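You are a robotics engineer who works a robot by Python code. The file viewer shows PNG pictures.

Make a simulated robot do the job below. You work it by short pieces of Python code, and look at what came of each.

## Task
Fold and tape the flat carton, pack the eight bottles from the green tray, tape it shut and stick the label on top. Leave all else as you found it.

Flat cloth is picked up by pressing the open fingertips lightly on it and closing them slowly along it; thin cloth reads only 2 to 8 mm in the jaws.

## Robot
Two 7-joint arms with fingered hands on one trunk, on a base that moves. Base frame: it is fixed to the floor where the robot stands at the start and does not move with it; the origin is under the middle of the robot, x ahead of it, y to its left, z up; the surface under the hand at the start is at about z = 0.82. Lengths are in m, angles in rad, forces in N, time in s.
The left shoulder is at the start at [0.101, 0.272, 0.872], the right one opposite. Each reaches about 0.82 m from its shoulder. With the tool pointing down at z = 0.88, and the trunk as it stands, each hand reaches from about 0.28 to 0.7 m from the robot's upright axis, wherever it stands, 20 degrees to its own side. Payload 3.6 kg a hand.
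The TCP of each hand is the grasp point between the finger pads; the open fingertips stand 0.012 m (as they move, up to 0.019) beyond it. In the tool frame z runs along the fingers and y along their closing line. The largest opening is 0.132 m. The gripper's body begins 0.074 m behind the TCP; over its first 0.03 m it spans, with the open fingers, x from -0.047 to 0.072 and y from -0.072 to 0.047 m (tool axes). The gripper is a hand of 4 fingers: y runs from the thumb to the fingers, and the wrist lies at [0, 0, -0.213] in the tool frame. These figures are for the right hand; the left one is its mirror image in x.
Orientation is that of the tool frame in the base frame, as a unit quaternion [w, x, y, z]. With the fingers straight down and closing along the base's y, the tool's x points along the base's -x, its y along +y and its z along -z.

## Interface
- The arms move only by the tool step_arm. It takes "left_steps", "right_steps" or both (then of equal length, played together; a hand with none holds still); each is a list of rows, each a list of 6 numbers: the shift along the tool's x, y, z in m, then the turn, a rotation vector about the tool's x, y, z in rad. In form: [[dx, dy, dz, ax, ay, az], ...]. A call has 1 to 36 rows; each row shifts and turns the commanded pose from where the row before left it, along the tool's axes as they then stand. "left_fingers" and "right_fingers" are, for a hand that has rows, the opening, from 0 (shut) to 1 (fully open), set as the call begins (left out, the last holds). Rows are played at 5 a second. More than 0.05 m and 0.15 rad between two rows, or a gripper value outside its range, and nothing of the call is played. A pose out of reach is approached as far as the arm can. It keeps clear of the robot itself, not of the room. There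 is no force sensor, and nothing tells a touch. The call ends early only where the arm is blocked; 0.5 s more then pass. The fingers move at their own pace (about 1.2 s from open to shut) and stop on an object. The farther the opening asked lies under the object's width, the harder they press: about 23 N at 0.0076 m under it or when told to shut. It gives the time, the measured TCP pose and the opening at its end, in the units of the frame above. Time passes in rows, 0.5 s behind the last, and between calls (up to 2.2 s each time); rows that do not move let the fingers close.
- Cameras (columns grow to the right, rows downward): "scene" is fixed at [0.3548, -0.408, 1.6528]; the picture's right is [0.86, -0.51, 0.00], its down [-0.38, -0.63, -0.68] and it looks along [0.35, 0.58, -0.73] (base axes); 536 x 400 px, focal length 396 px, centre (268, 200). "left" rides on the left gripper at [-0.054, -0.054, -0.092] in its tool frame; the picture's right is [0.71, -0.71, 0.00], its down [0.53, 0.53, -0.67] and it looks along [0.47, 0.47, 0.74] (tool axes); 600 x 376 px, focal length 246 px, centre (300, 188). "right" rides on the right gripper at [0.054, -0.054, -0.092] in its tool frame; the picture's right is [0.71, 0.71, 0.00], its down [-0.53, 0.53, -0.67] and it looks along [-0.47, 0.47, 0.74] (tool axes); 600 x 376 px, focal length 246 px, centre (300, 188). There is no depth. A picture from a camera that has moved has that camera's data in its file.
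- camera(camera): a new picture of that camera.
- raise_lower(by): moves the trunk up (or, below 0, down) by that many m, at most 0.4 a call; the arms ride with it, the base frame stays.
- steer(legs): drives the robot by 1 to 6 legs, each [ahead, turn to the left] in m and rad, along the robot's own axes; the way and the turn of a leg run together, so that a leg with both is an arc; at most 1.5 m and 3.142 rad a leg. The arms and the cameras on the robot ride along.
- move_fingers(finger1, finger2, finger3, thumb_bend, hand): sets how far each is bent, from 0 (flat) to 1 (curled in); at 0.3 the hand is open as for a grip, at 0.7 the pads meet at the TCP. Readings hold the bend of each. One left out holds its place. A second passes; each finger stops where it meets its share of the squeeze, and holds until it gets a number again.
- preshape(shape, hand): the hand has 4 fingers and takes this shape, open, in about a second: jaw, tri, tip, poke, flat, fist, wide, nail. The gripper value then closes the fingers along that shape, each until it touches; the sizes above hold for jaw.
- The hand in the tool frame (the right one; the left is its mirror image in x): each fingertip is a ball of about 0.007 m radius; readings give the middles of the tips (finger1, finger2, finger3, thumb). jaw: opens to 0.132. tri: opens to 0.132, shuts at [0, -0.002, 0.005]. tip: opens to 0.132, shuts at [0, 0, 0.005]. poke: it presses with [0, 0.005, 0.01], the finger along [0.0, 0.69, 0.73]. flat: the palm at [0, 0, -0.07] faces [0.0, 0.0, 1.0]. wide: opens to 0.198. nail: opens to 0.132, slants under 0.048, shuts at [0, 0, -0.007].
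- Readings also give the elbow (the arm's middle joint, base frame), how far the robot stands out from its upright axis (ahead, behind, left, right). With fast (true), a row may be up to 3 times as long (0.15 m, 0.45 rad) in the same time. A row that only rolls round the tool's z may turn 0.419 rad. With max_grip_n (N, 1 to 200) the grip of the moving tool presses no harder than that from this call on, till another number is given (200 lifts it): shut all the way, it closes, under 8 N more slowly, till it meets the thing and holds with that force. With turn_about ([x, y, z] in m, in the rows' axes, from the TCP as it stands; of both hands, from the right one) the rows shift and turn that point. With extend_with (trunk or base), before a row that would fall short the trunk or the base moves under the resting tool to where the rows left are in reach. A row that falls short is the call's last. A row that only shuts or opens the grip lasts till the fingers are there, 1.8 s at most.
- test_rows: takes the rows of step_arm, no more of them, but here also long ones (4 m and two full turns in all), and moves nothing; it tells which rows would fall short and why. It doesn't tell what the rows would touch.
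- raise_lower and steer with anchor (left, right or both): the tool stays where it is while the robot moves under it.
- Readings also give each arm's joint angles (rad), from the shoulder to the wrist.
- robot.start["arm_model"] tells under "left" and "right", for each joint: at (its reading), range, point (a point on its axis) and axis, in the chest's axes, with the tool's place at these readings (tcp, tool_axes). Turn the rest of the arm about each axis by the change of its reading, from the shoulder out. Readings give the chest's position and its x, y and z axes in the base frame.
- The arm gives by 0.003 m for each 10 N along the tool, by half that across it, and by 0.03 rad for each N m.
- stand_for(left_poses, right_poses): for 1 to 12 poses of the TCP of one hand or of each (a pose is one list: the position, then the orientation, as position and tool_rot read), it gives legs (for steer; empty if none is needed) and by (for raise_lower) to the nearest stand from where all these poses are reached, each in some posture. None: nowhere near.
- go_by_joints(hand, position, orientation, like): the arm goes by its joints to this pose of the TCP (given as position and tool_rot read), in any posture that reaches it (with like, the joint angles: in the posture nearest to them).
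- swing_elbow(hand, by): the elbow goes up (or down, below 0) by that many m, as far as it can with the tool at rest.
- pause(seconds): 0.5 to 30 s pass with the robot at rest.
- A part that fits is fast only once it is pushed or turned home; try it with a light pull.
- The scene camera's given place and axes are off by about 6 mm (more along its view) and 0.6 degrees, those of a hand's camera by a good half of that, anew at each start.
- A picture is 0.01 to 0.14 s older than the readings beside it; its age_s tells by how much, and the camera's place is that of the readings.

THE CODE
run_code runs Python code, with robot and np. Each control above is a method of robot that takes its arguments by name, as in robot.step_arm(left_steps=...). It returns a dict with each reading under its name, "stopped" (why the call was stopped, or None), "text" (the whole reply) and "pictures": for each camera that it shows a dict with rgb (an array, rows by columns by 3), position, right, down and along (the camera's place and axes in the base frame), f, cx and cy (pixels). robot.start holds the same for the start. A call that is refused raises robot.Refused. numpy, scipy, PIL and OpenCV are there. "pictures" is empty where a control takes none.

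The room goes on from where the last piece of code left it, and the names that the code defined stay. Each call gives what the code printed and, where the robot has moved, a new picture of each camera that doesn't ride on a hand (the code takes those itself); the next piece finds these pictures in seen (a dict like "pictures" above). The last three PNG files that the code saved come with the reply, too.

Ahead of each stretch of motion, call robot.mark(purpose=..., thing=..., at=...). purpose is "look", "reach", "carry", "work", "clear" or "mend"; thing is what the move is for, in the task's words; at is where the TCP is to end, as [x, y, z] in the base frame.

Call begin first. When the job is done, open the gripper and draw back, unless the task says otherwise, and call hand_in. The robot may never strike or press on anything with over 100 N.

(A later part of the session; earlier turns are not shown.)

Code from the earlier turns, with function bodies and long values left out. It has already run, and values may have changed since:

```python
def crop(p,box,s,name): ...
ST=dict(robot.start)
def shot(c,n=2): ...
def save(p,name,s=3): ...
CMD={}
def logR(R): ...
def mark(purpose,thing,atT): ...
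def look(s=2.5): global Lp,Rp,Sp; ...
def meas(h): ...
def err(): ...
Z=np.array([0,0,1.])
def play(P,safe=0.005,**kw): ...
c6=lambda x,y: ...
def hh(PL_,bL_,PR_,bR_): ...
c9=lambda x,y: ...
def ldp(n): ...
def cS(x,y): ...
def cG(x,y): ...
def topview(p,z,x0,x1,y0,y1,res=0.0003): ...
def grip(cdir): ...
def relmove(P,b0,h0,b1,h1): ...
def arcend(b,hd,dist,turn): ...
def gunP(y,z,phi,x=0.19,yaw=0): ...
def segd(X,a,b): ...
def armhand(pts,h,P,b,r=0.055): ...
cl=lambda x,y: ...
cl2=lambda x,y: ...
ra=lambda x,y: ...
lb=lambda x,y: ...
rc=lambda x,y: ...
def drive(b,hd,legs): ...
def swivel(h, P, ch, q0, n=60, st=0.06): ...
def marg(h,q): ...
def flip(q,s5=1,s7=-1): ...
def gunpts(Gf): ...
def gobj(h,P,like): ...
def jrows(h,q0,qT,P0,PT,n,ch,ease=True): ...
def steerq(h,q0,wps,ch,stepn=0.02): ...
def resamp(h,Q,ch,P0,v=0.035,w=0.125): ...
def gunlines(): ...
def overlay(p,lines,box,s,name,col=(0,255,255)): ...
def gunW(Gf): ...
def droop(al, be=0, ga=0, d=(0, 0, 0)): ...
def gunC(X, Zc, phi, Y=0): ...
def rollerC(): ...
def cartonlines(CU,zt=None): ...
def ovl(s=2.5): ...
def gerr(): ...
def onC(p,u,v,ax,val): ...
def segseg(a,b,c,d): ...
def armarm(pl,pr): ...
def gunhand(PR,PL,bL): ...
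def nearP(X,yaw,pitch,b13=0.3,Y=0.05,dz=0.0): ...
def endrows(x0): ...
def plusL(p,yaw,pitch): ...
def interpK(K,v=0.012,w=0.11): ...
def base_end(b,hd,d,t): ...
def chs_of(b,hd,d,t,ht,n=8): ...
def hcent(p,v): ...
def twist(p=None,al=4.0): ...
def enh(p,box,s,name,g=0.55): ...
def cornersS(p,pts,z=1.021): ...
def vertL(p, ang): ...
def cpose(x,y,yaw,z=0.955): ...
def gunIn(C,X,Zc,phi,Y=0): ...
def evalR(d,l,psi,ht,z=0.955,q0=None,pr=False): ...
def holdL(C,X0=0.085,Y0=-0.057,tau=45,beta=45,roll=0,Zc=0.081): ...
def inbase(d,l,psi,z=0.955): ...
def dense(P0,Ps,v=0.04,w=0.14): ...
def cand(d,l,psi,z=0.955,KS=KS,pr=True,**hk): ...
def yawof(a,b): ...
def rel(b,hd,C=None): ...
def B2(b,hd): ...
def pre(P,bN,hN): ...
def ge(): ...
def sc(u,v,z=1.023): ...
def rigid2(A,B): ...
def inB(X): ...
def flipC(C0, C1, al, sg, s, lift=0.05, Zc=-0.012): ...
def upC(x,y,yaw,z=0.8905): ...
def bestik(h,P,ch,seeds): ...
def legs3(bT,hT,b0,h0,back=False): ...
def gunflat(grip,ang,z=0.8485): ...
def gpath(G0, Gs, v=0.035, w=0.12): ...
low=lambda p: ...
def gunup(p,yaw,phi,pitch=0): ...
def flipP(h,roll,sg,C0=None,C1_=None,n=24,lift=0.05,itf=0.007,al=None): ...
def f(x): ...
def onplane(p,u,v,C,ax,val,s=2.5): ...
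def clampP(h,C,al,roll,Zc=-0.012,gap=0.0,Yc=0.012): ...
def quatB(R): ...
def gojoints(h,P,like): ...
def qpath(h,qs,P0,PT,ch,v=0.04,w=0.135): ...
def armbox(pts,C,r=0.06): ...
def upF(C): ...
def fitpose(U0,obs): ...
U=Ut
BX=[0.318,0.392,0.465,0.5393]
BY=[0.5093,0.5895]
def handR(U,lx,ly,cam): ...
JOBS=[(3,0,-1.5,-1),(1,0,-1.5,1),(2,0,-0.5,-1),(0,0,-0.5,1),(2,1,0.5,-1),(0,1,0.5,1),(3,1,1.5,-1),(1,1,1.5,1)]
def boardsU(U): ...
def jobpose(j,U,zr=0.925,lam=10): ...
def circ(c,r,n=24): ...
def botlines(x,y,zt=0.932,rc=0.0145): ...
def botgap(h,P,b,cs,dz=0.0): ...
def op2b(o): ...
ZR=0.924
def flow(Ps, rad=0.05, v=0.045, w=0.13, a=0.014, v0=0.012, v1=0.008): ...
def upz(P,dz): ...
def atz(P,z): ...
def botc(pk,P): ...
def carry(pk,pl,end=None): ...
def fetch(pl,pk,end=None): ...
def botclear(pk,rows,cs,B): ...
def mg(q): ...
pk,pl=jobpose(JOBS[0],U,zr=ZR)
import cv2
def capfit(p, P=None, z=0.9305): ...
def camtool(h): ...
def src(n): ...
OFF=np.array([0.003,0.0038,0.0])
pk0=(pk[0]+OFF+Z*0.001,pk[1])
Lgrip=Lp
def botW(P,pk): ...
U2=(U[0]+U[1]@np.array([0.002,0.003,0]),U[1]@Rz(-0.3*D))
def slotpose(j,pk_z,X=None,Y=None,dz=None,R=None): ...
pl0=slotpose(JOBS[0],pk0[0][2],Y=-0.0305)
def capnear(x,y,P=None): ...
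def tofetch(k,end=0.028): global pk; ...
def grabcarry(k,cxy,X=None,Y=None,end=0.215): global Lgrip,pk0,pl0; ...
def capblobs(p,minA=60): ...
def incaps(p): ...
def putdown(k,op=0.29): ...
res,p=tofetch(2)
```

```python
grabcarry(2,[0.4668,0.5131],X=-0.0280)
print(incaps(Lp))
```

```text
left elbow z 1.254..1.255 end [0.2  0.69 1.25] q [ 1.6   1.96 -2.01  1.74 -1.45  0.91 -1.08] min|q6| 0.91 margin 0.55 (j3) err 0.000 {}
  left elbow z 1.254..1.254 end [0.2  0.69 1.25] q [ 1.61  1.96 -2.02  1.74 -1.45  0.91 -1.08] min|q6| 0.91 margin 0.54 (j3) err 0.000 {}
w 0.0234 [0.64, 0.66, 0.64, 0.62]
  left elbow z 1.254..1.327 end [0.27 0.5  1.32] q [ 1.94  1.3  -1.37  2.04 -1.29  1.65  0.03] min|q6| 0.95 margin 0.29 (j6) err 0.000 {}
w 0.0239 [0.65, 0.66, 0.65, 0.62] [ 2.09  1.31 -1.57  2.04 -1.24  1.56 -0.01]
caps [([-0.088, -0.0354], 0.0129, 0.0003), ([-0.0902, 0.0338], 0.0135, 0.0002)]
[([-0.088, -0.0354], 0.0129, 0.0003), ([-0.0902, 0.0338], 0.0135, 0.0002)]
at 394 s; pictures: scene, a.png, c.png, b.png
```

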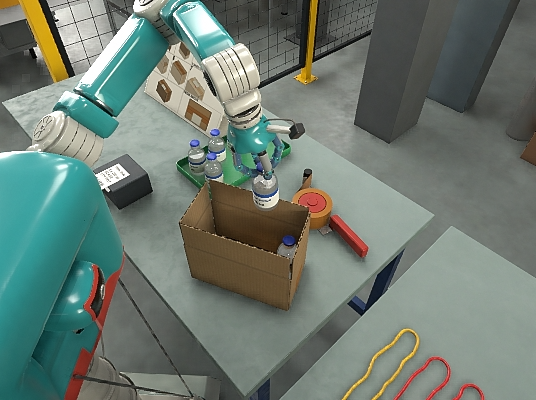

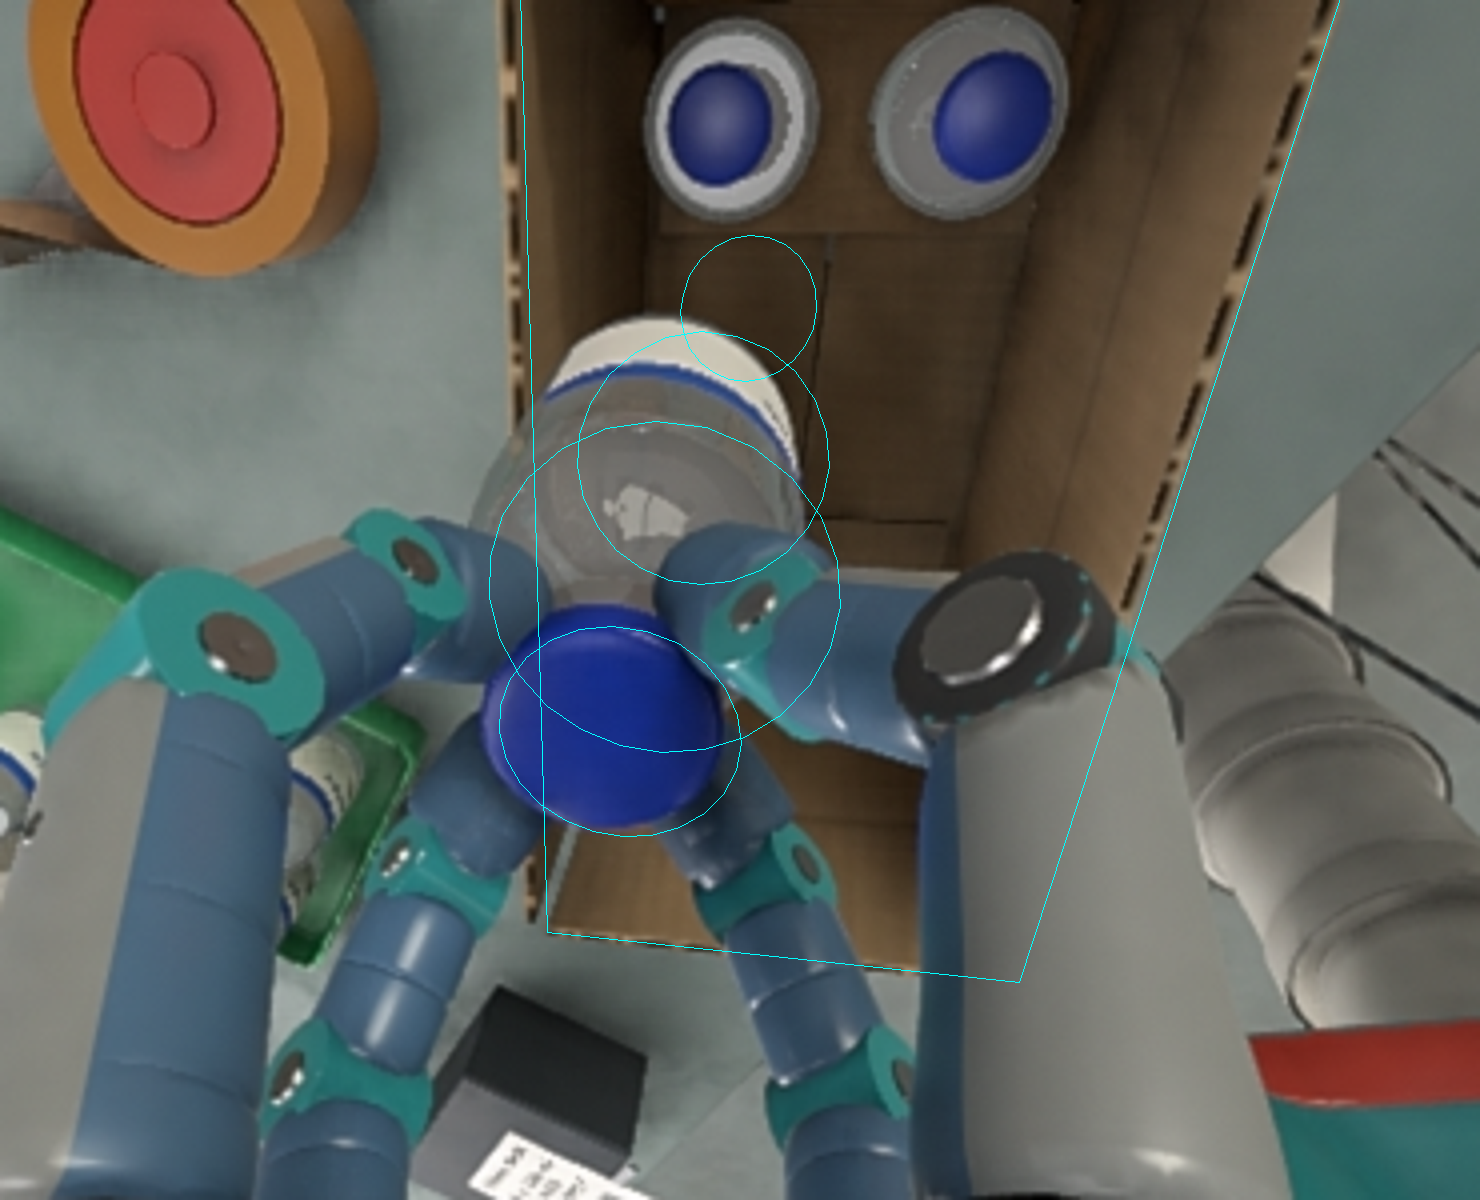

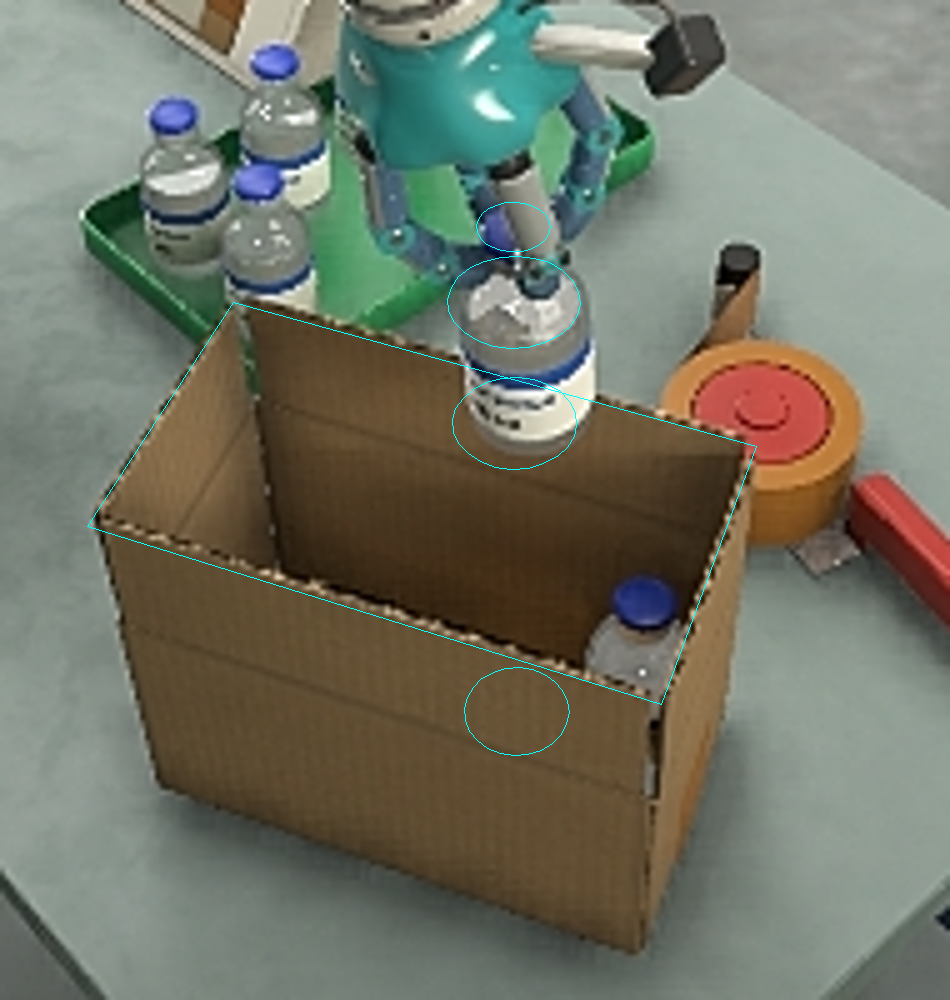

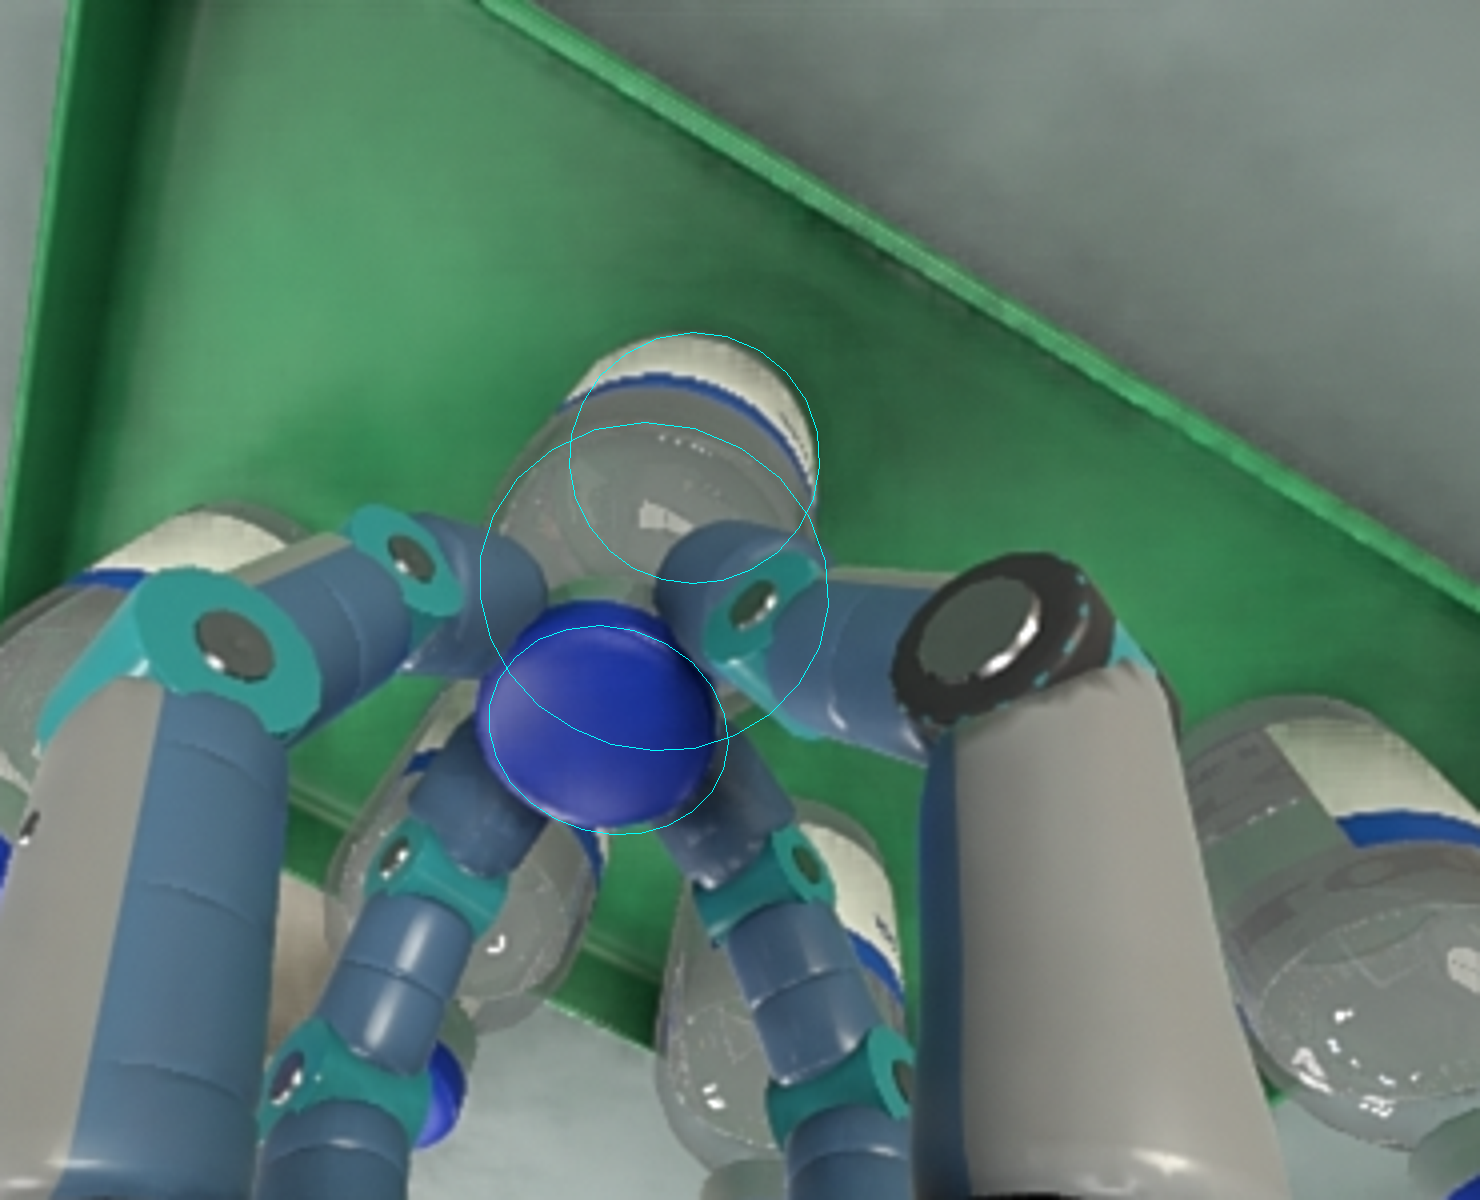

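```python
pl0=slotpose(JOBS[2],pk0[0][2],X=-0.0255,Y=-0.028,R=pl0[1],dz=0.002)
putdown(2)
res,p=tofetch(3)
look(); crop(Sp,(170,100,340,320),5,'c.png'); save(Lp,'a.png',2); save(Sp,'b.png',1)
```

```text
left elbow z 1.250..1.338 end [0.29 0.46 1.25] q [ 1.67  1.19 -1.73  2.22 -1.78  1.23  0.3 ] min|q6| 1.23 margin 0.28 (j4) err 0.000 {}
err [-0.2  0.7 -0.5] [0.003 0.004 0.002] 0.0238
  left elbow z 1.257..1.257 end [0.29 0.46 1.26] q [ 1.7   1.18 -1.77  2.22 -1.78  1.21  0.3 ] min|q6| 1.21 margin 0.29 (j4) err 0.000 {}
0.0383
  left elbow z 1.246..1.314 end [0.13 0.74 1.25] q [ 1.62  2.26 -1.94  2.06 -1.2   1.14 -1.14] min|q6| 1.14 margin 0.23 (j4) err 0.000 {}
cap (np.float64(0.0030573228495180543), array([0.3189, 0.5109]), np.float64(0.014142436745183272), np.float64(0.0003958066681204851)) model [0.321  0.5131 0.925 ]
at 401 s; pictures: scene, c.png, a.png, b.png
```

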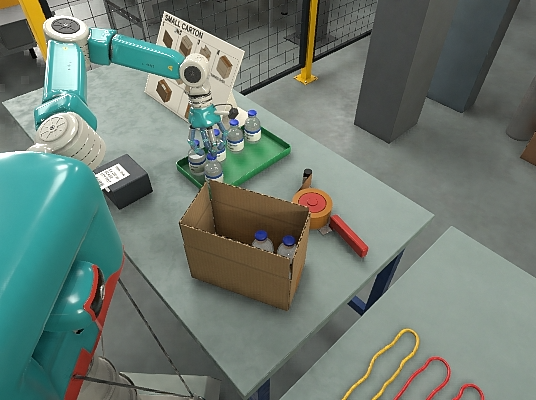

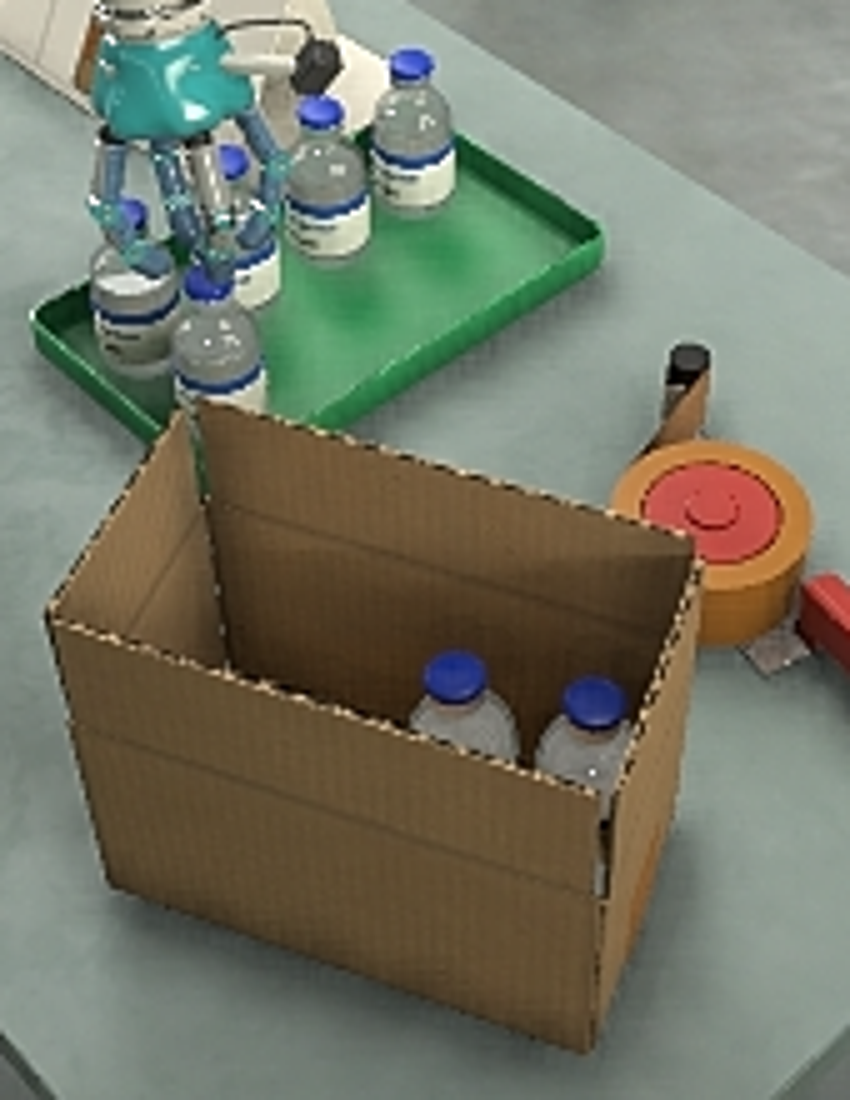

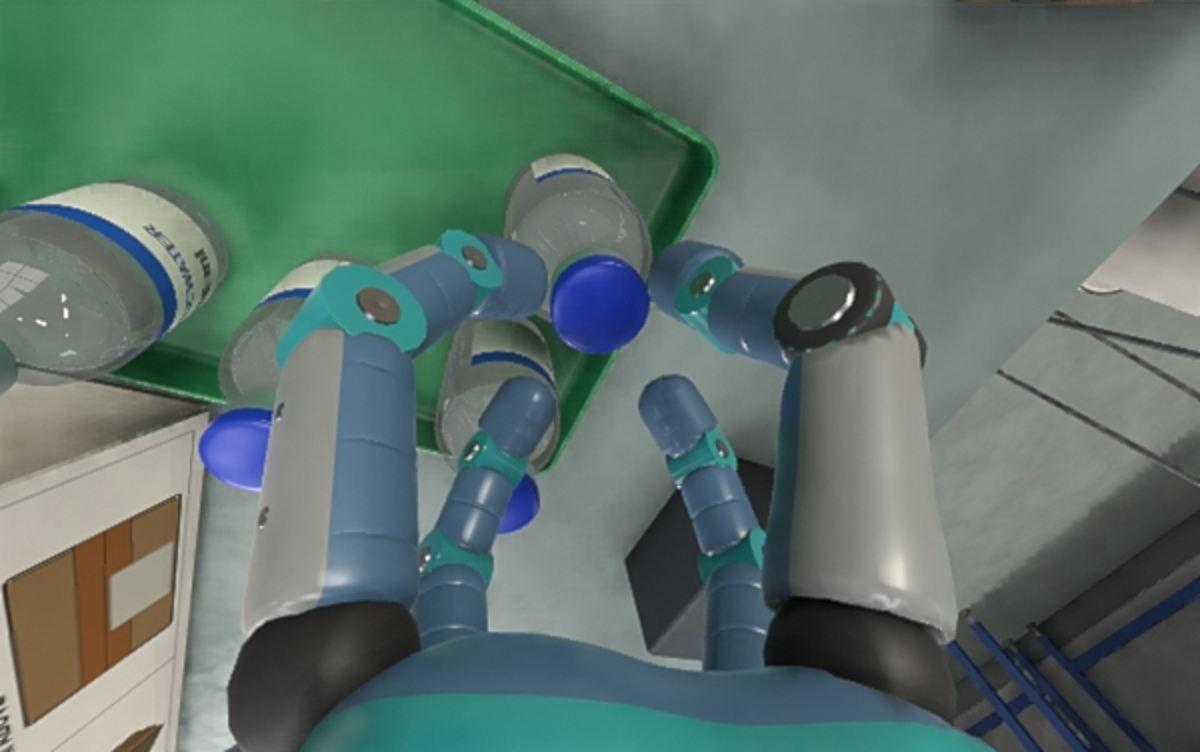

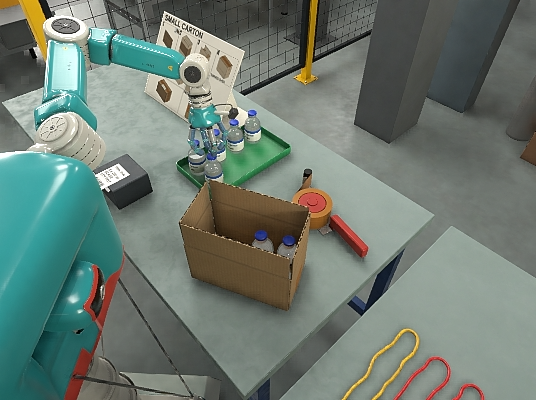

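```python
grabcarry(3,res[1]+[0.0005,0.0],X=-0.0265,Y=0.030)
```

```text
left elbow z 1.235..1.239 end [0.13 0.74 1.24] q [ 1.72  2.25 -2.1   2.06 -1.26  1.09 -1.13] min|q6| 1.09 margin 0.28 (j2) err 0.000 {}
  left elbow z 1.238..1.238 end [0.13 0.74 1.24] q [ 1.73  2.25 -2.11  2.06 -1.26  1.09 -1.13] min|q6| 1.09 margin 0.31 (j2) err 0.000 {}
w 0.0242 [0.64, 0.64, 0.64, 0.62]
  left elbow z 1.237..1.316 end [0.27 0.5  1.31] q [ 1.87  1.33 -1.3   2.03 -1.07  1.43  0.05] min|q6| 1.13 margin 0.24 (j2) err 0.000 {}
w 0.0243 [0.65, 0.64, 0.65, 0.62] [ 2.01  1.34 -1.48  2.03 -1.02  1.36  0.  ]
caps [([0.2672, -0.267], 0.0124, 0.001), ([-0.0882, -0.0354], 0.0132, 0.0003), ([-0.0904, 0.0333], 0.0132, 0.0003)]
at 407 s; pictures: scene, a.png, c.png, b.png
```

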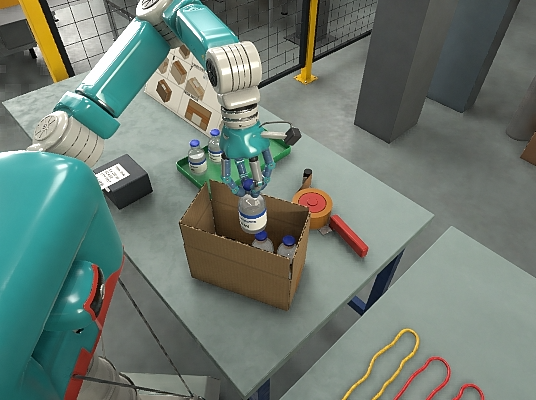

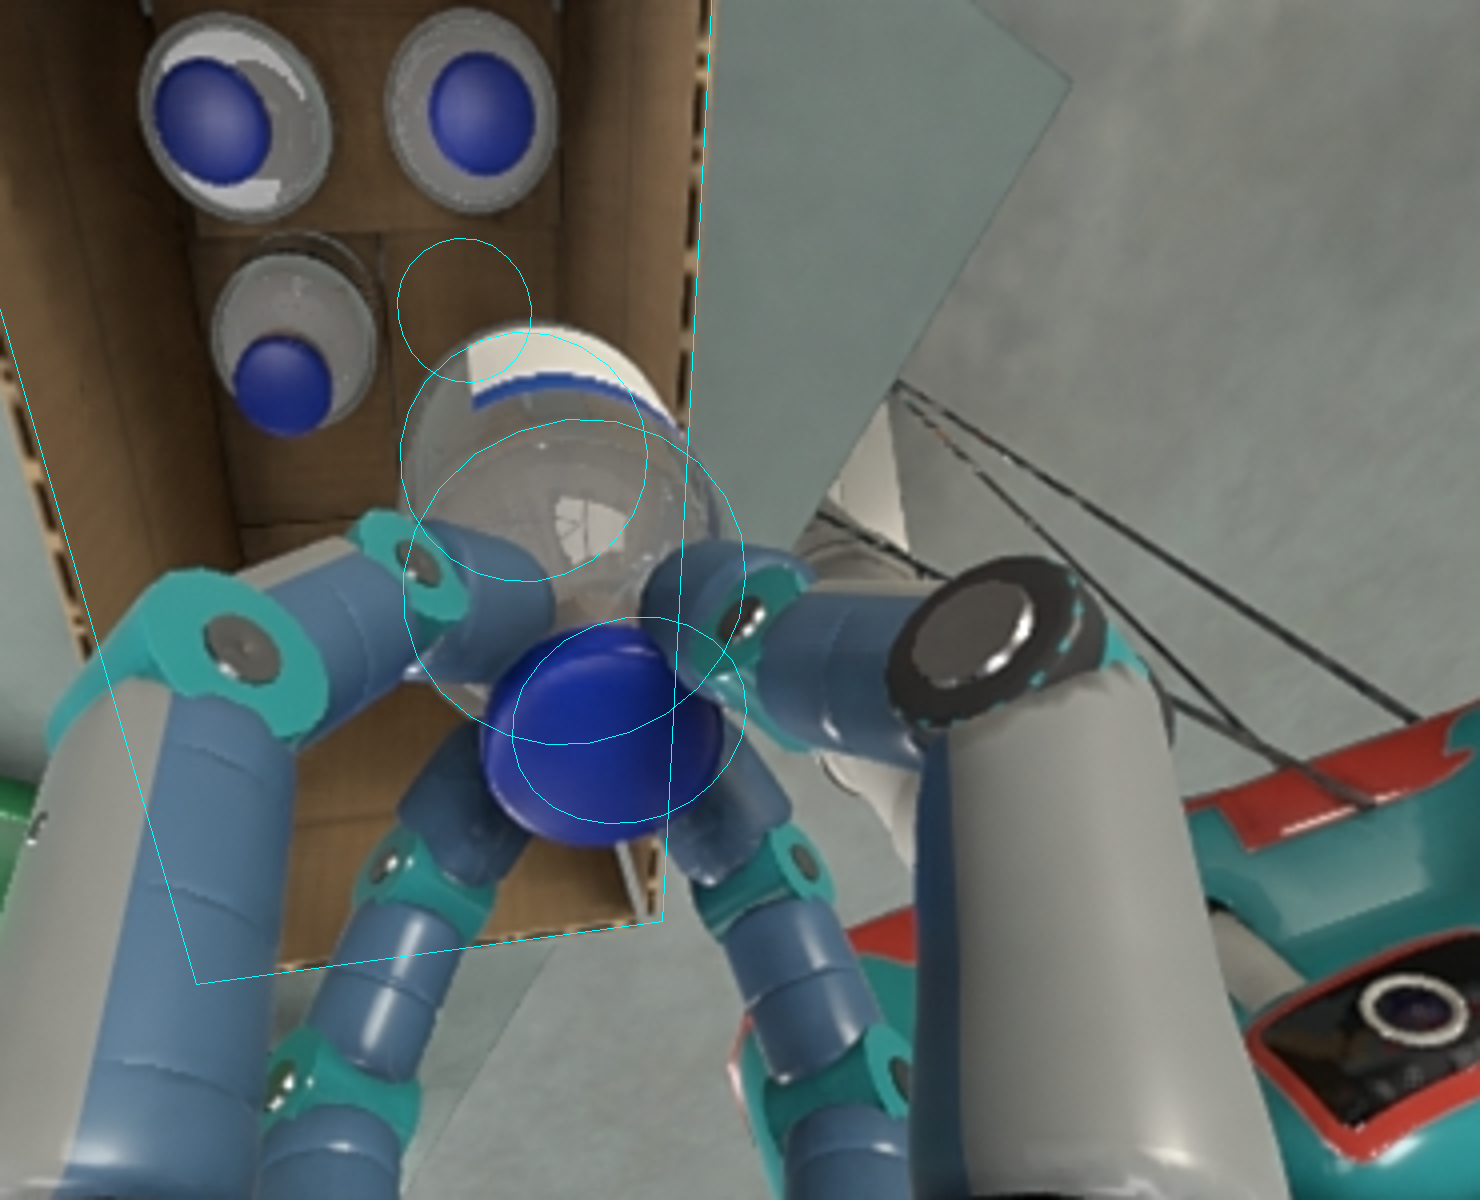

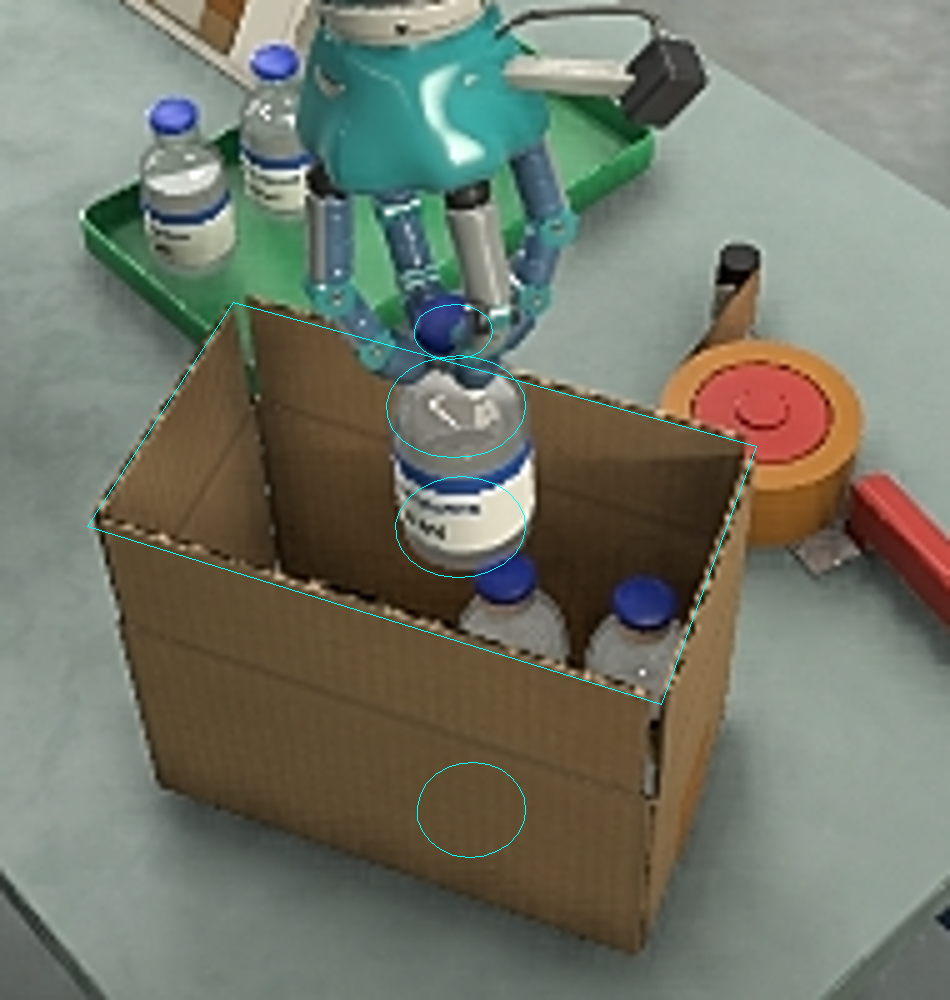

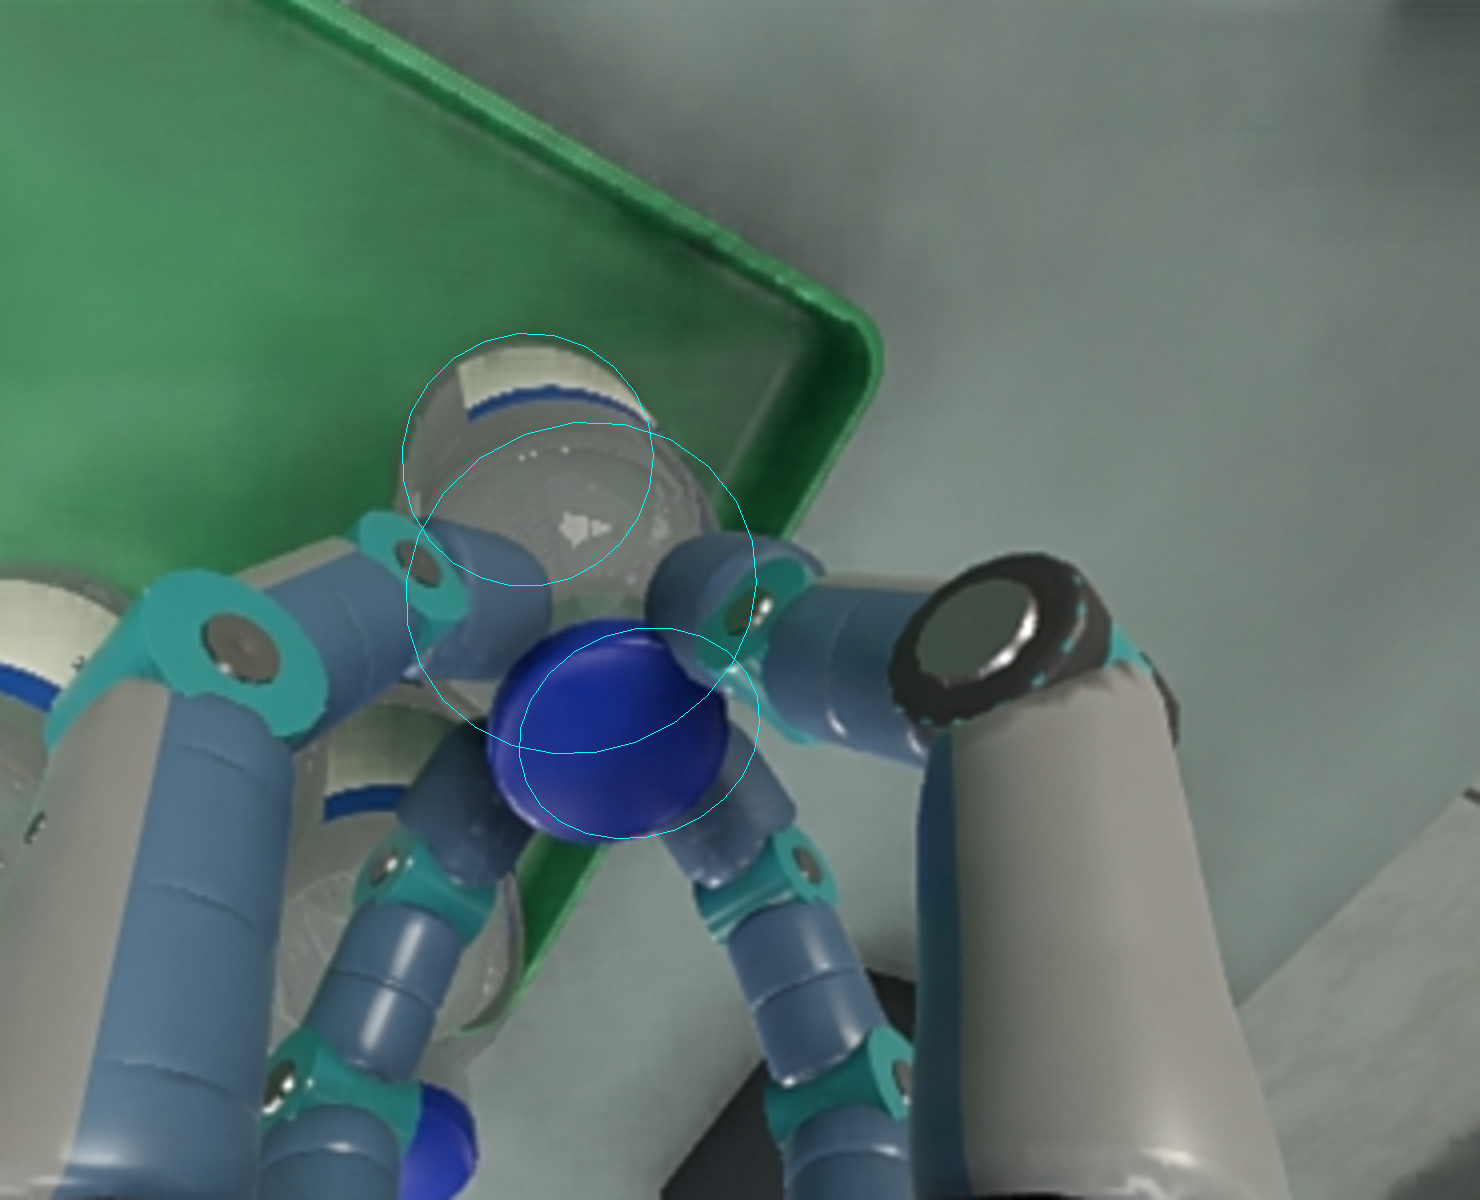

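```python
def pxU(u,v,z,box=(150,0),s=4,p=None): return np.round(onplane(Lp if p is None else p,u/s+box[0],v/s+box[1],U2,2,z-U2[0][2],s=1)[:2],4)
print('cap3',pxU(283,386,0.931),'shoulder3',pxU(293,343,0.892),'foot edge',pxU(310,231,0.826),'flap edge',pxU(390,232,0.827),pxU(240,525,0.827))
print('cap1',pxU(212,121,0.934),'cap2',pxU(482,114,0.934))
crop(Lp,(170,0,310,140),9,'a.png')
```

```text
cap3 [-0.023 -0.03 ] shoulder3 [-0.0284 -0.0296] foot edge [-0.0559 -0.0248] flap edge [-0.0554  0.004 ] [ 0.0526 -0.0689]
cap1 [-0.0886 -0.0369] cap2 [-0.0908  0.0321]
at 407 s; pictures: a.png
```

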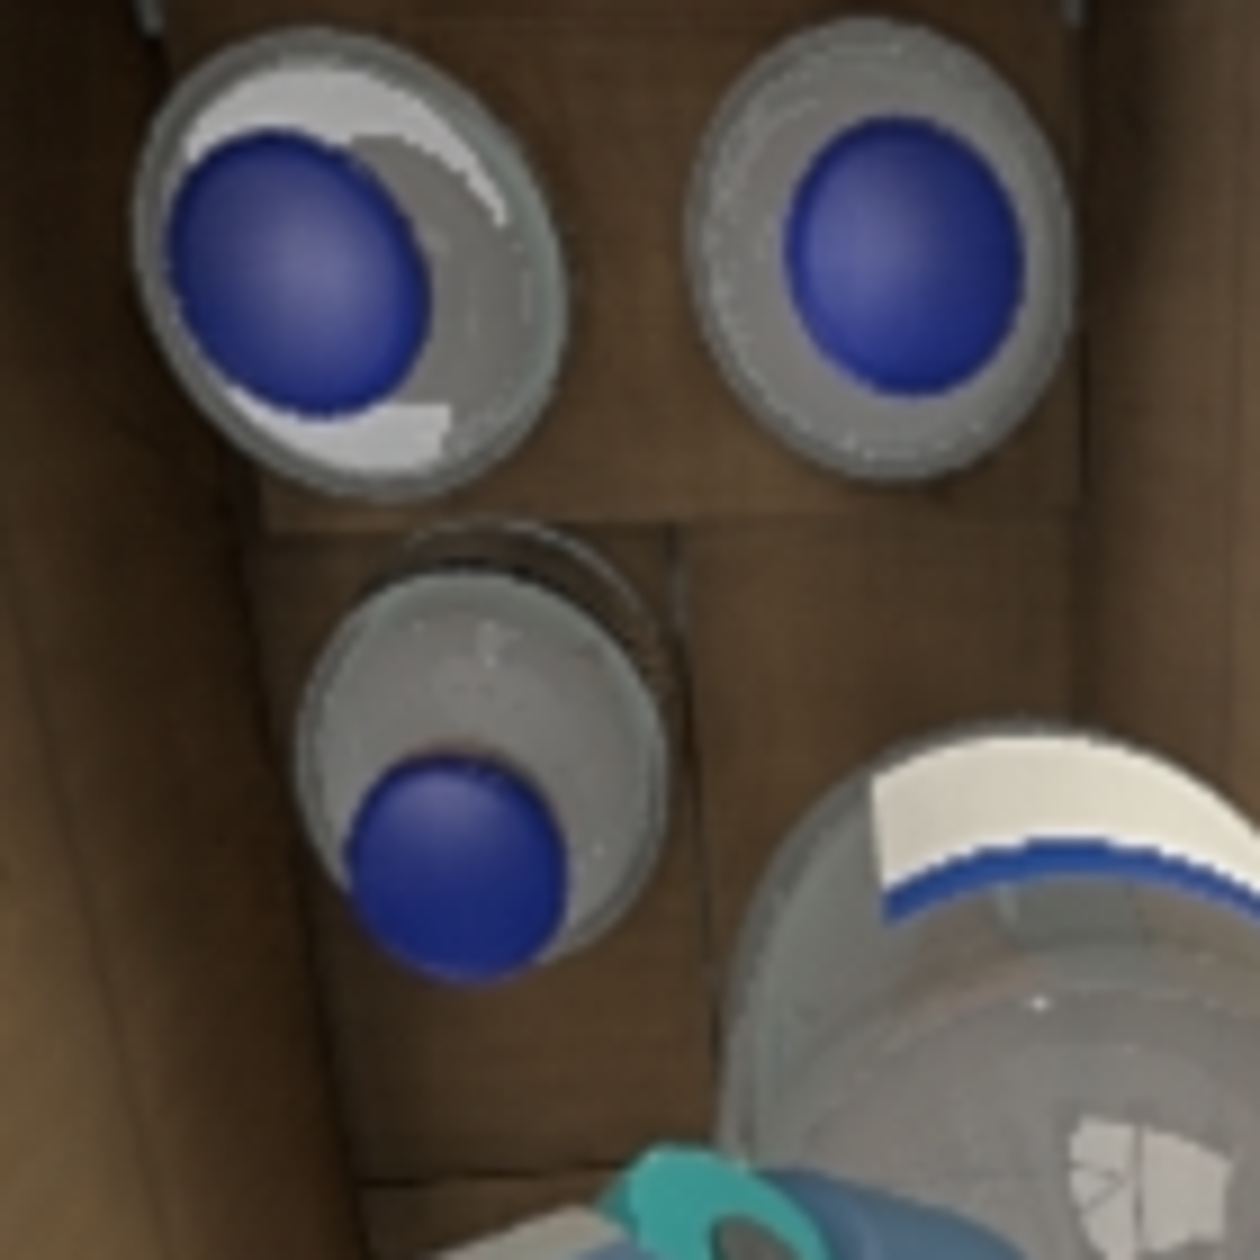

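```python
pl0=slotpose(JOBS[3],pk0[0][2],X=-0.0235,Y=0.030,R=pl0[1],dz=0.002)
putdown(3)
OFF=np.array([0.002,0.0038,0.0])
res,p=tofetch(4)
look(); crop(Sp,(170,100,340,320),5,'c.png'); save(Lp,'a.png',2); save(Sp,'b.png',1)
```

```text
left elbow z 1.240..1.325 end [0.3  0.48 1.24] q [ 1.6   1.24 -1.67  2.21 -1.59  0.97  0.2 ] min|q6| 0.97 margin 0.29 (j4) err 0.000 {}
err [ 0.5 -0.  -0.3] [0.002 0.002 0.   ] 0.0244
  left elbow z 1.251..1.251 end [0.29 0.48 1.25] q [ 1.66  1.23 -1.74  2.21 -1.57  0.92  0.2 ] min|q6| 0.92 margin 0.30 (j4) err 0.000 {}
0.039
  left elbow z 1.256..1.305 end [0.19 0.7  1.26] q [ 1.45  2.03 -1.82  1.63 -1.42  1.13 -1.25] min|q6| 0.94 margin 0.29 (j4) err 0.000 {'card': 0.041}
cap (np.float64(0.0005187171160793767), array([0.4668, 0.5938]), np.float64(0.013690329916727197), np.float64(0.0015724935298273466)) model [0.467  0.5933 0.925 ]
at 416 s; pictures: scene, c.png, a.png, b.png
```

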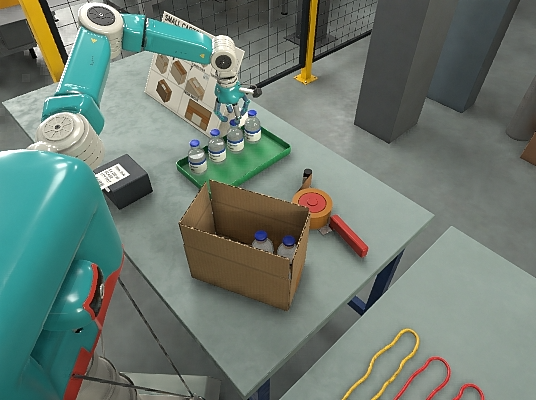

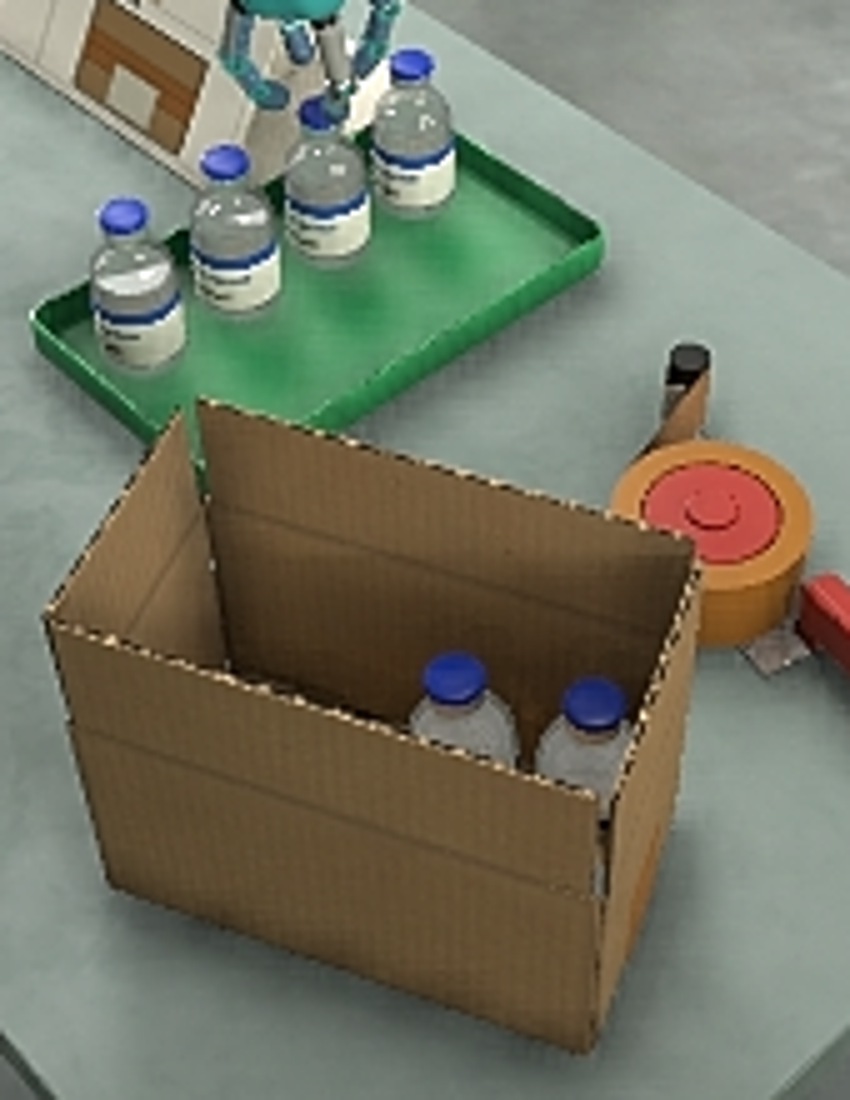

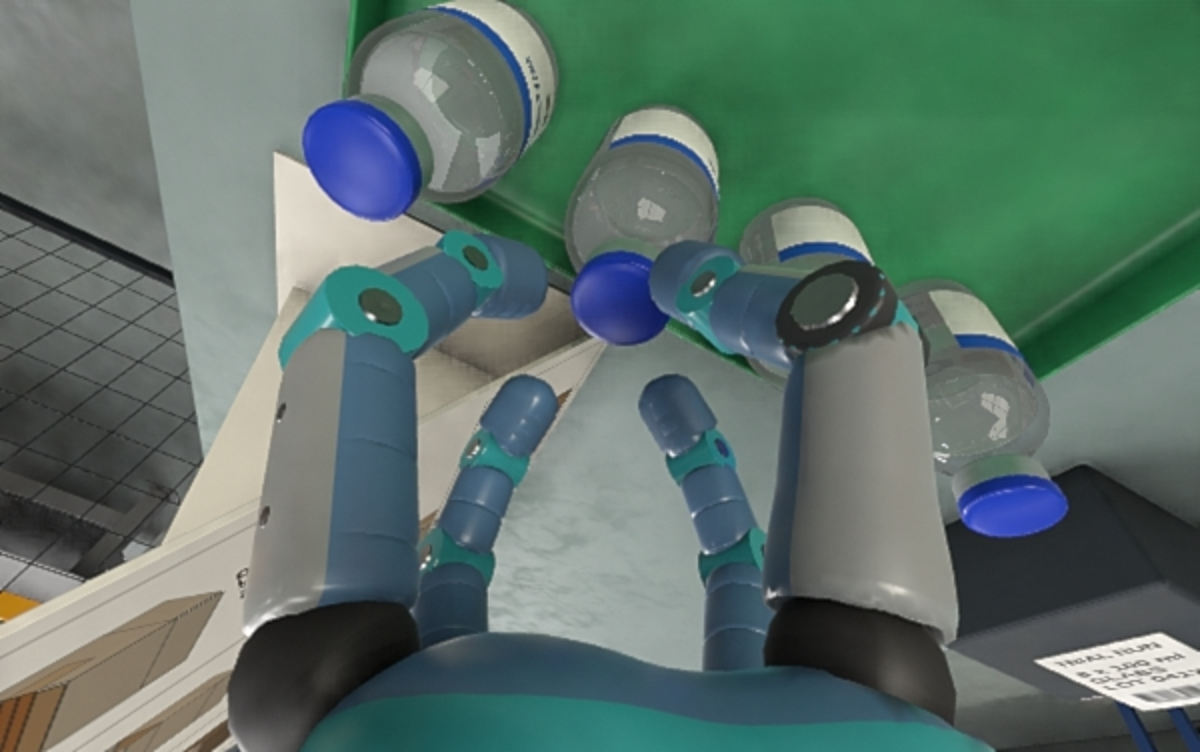

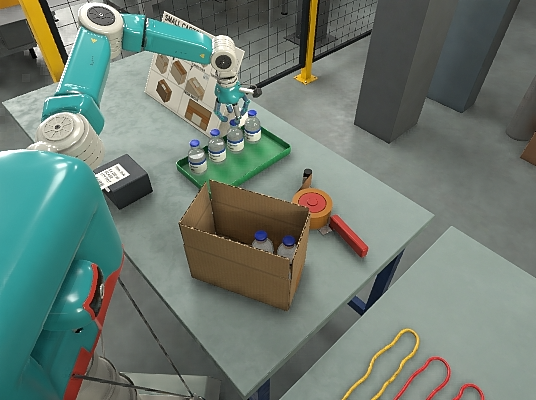

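```python
grabcarry(4,[0.4663,0.5927],X=0.031,Y=-0.028)
```

```text
left elbow z 1.256..1.257 end [0.2  0.7  1.26] q [ 1.53  1.99 -2.    1.62 -1.43  1.04 -1.23] min|q6| 1.04 margin 0.55 (j2) err 0.000 {'card': 0.038}
  left elbow z 1.256..1.256 end [0.2  0.7  1.26] q [ 1.54  1.99 -2.01  1.62 -1.43  1.04 -1.23] min|q6| 1.04 margin 0.56 (j3) err 0.000 {'card': 0.038}
w 0.0249 [0.63, 0.63, 0.62, 0.61]
  left elbow z 1.256..1.320 end [0.27 0.51 1.31] q [ 1.88  1.34 -1.27  2.11 -1.14  1.8   0.1 ] min|q6| 1.08 margin 0.11 (j6) err 0.000 {'card': 0.038}
w 0.0248 [0.65, 0.66, 0.64, 0.62] [ 2.    1.36 -1.42  2.11 -1.11  1.74  0.06]
caps [([0.2401, -0.3353], 0.0133, 0.0012), ([0.1765, -0.465], 0.0139, 0.0011)]
at 422 s; pictures: scene, a.png, c.png, b.png
```

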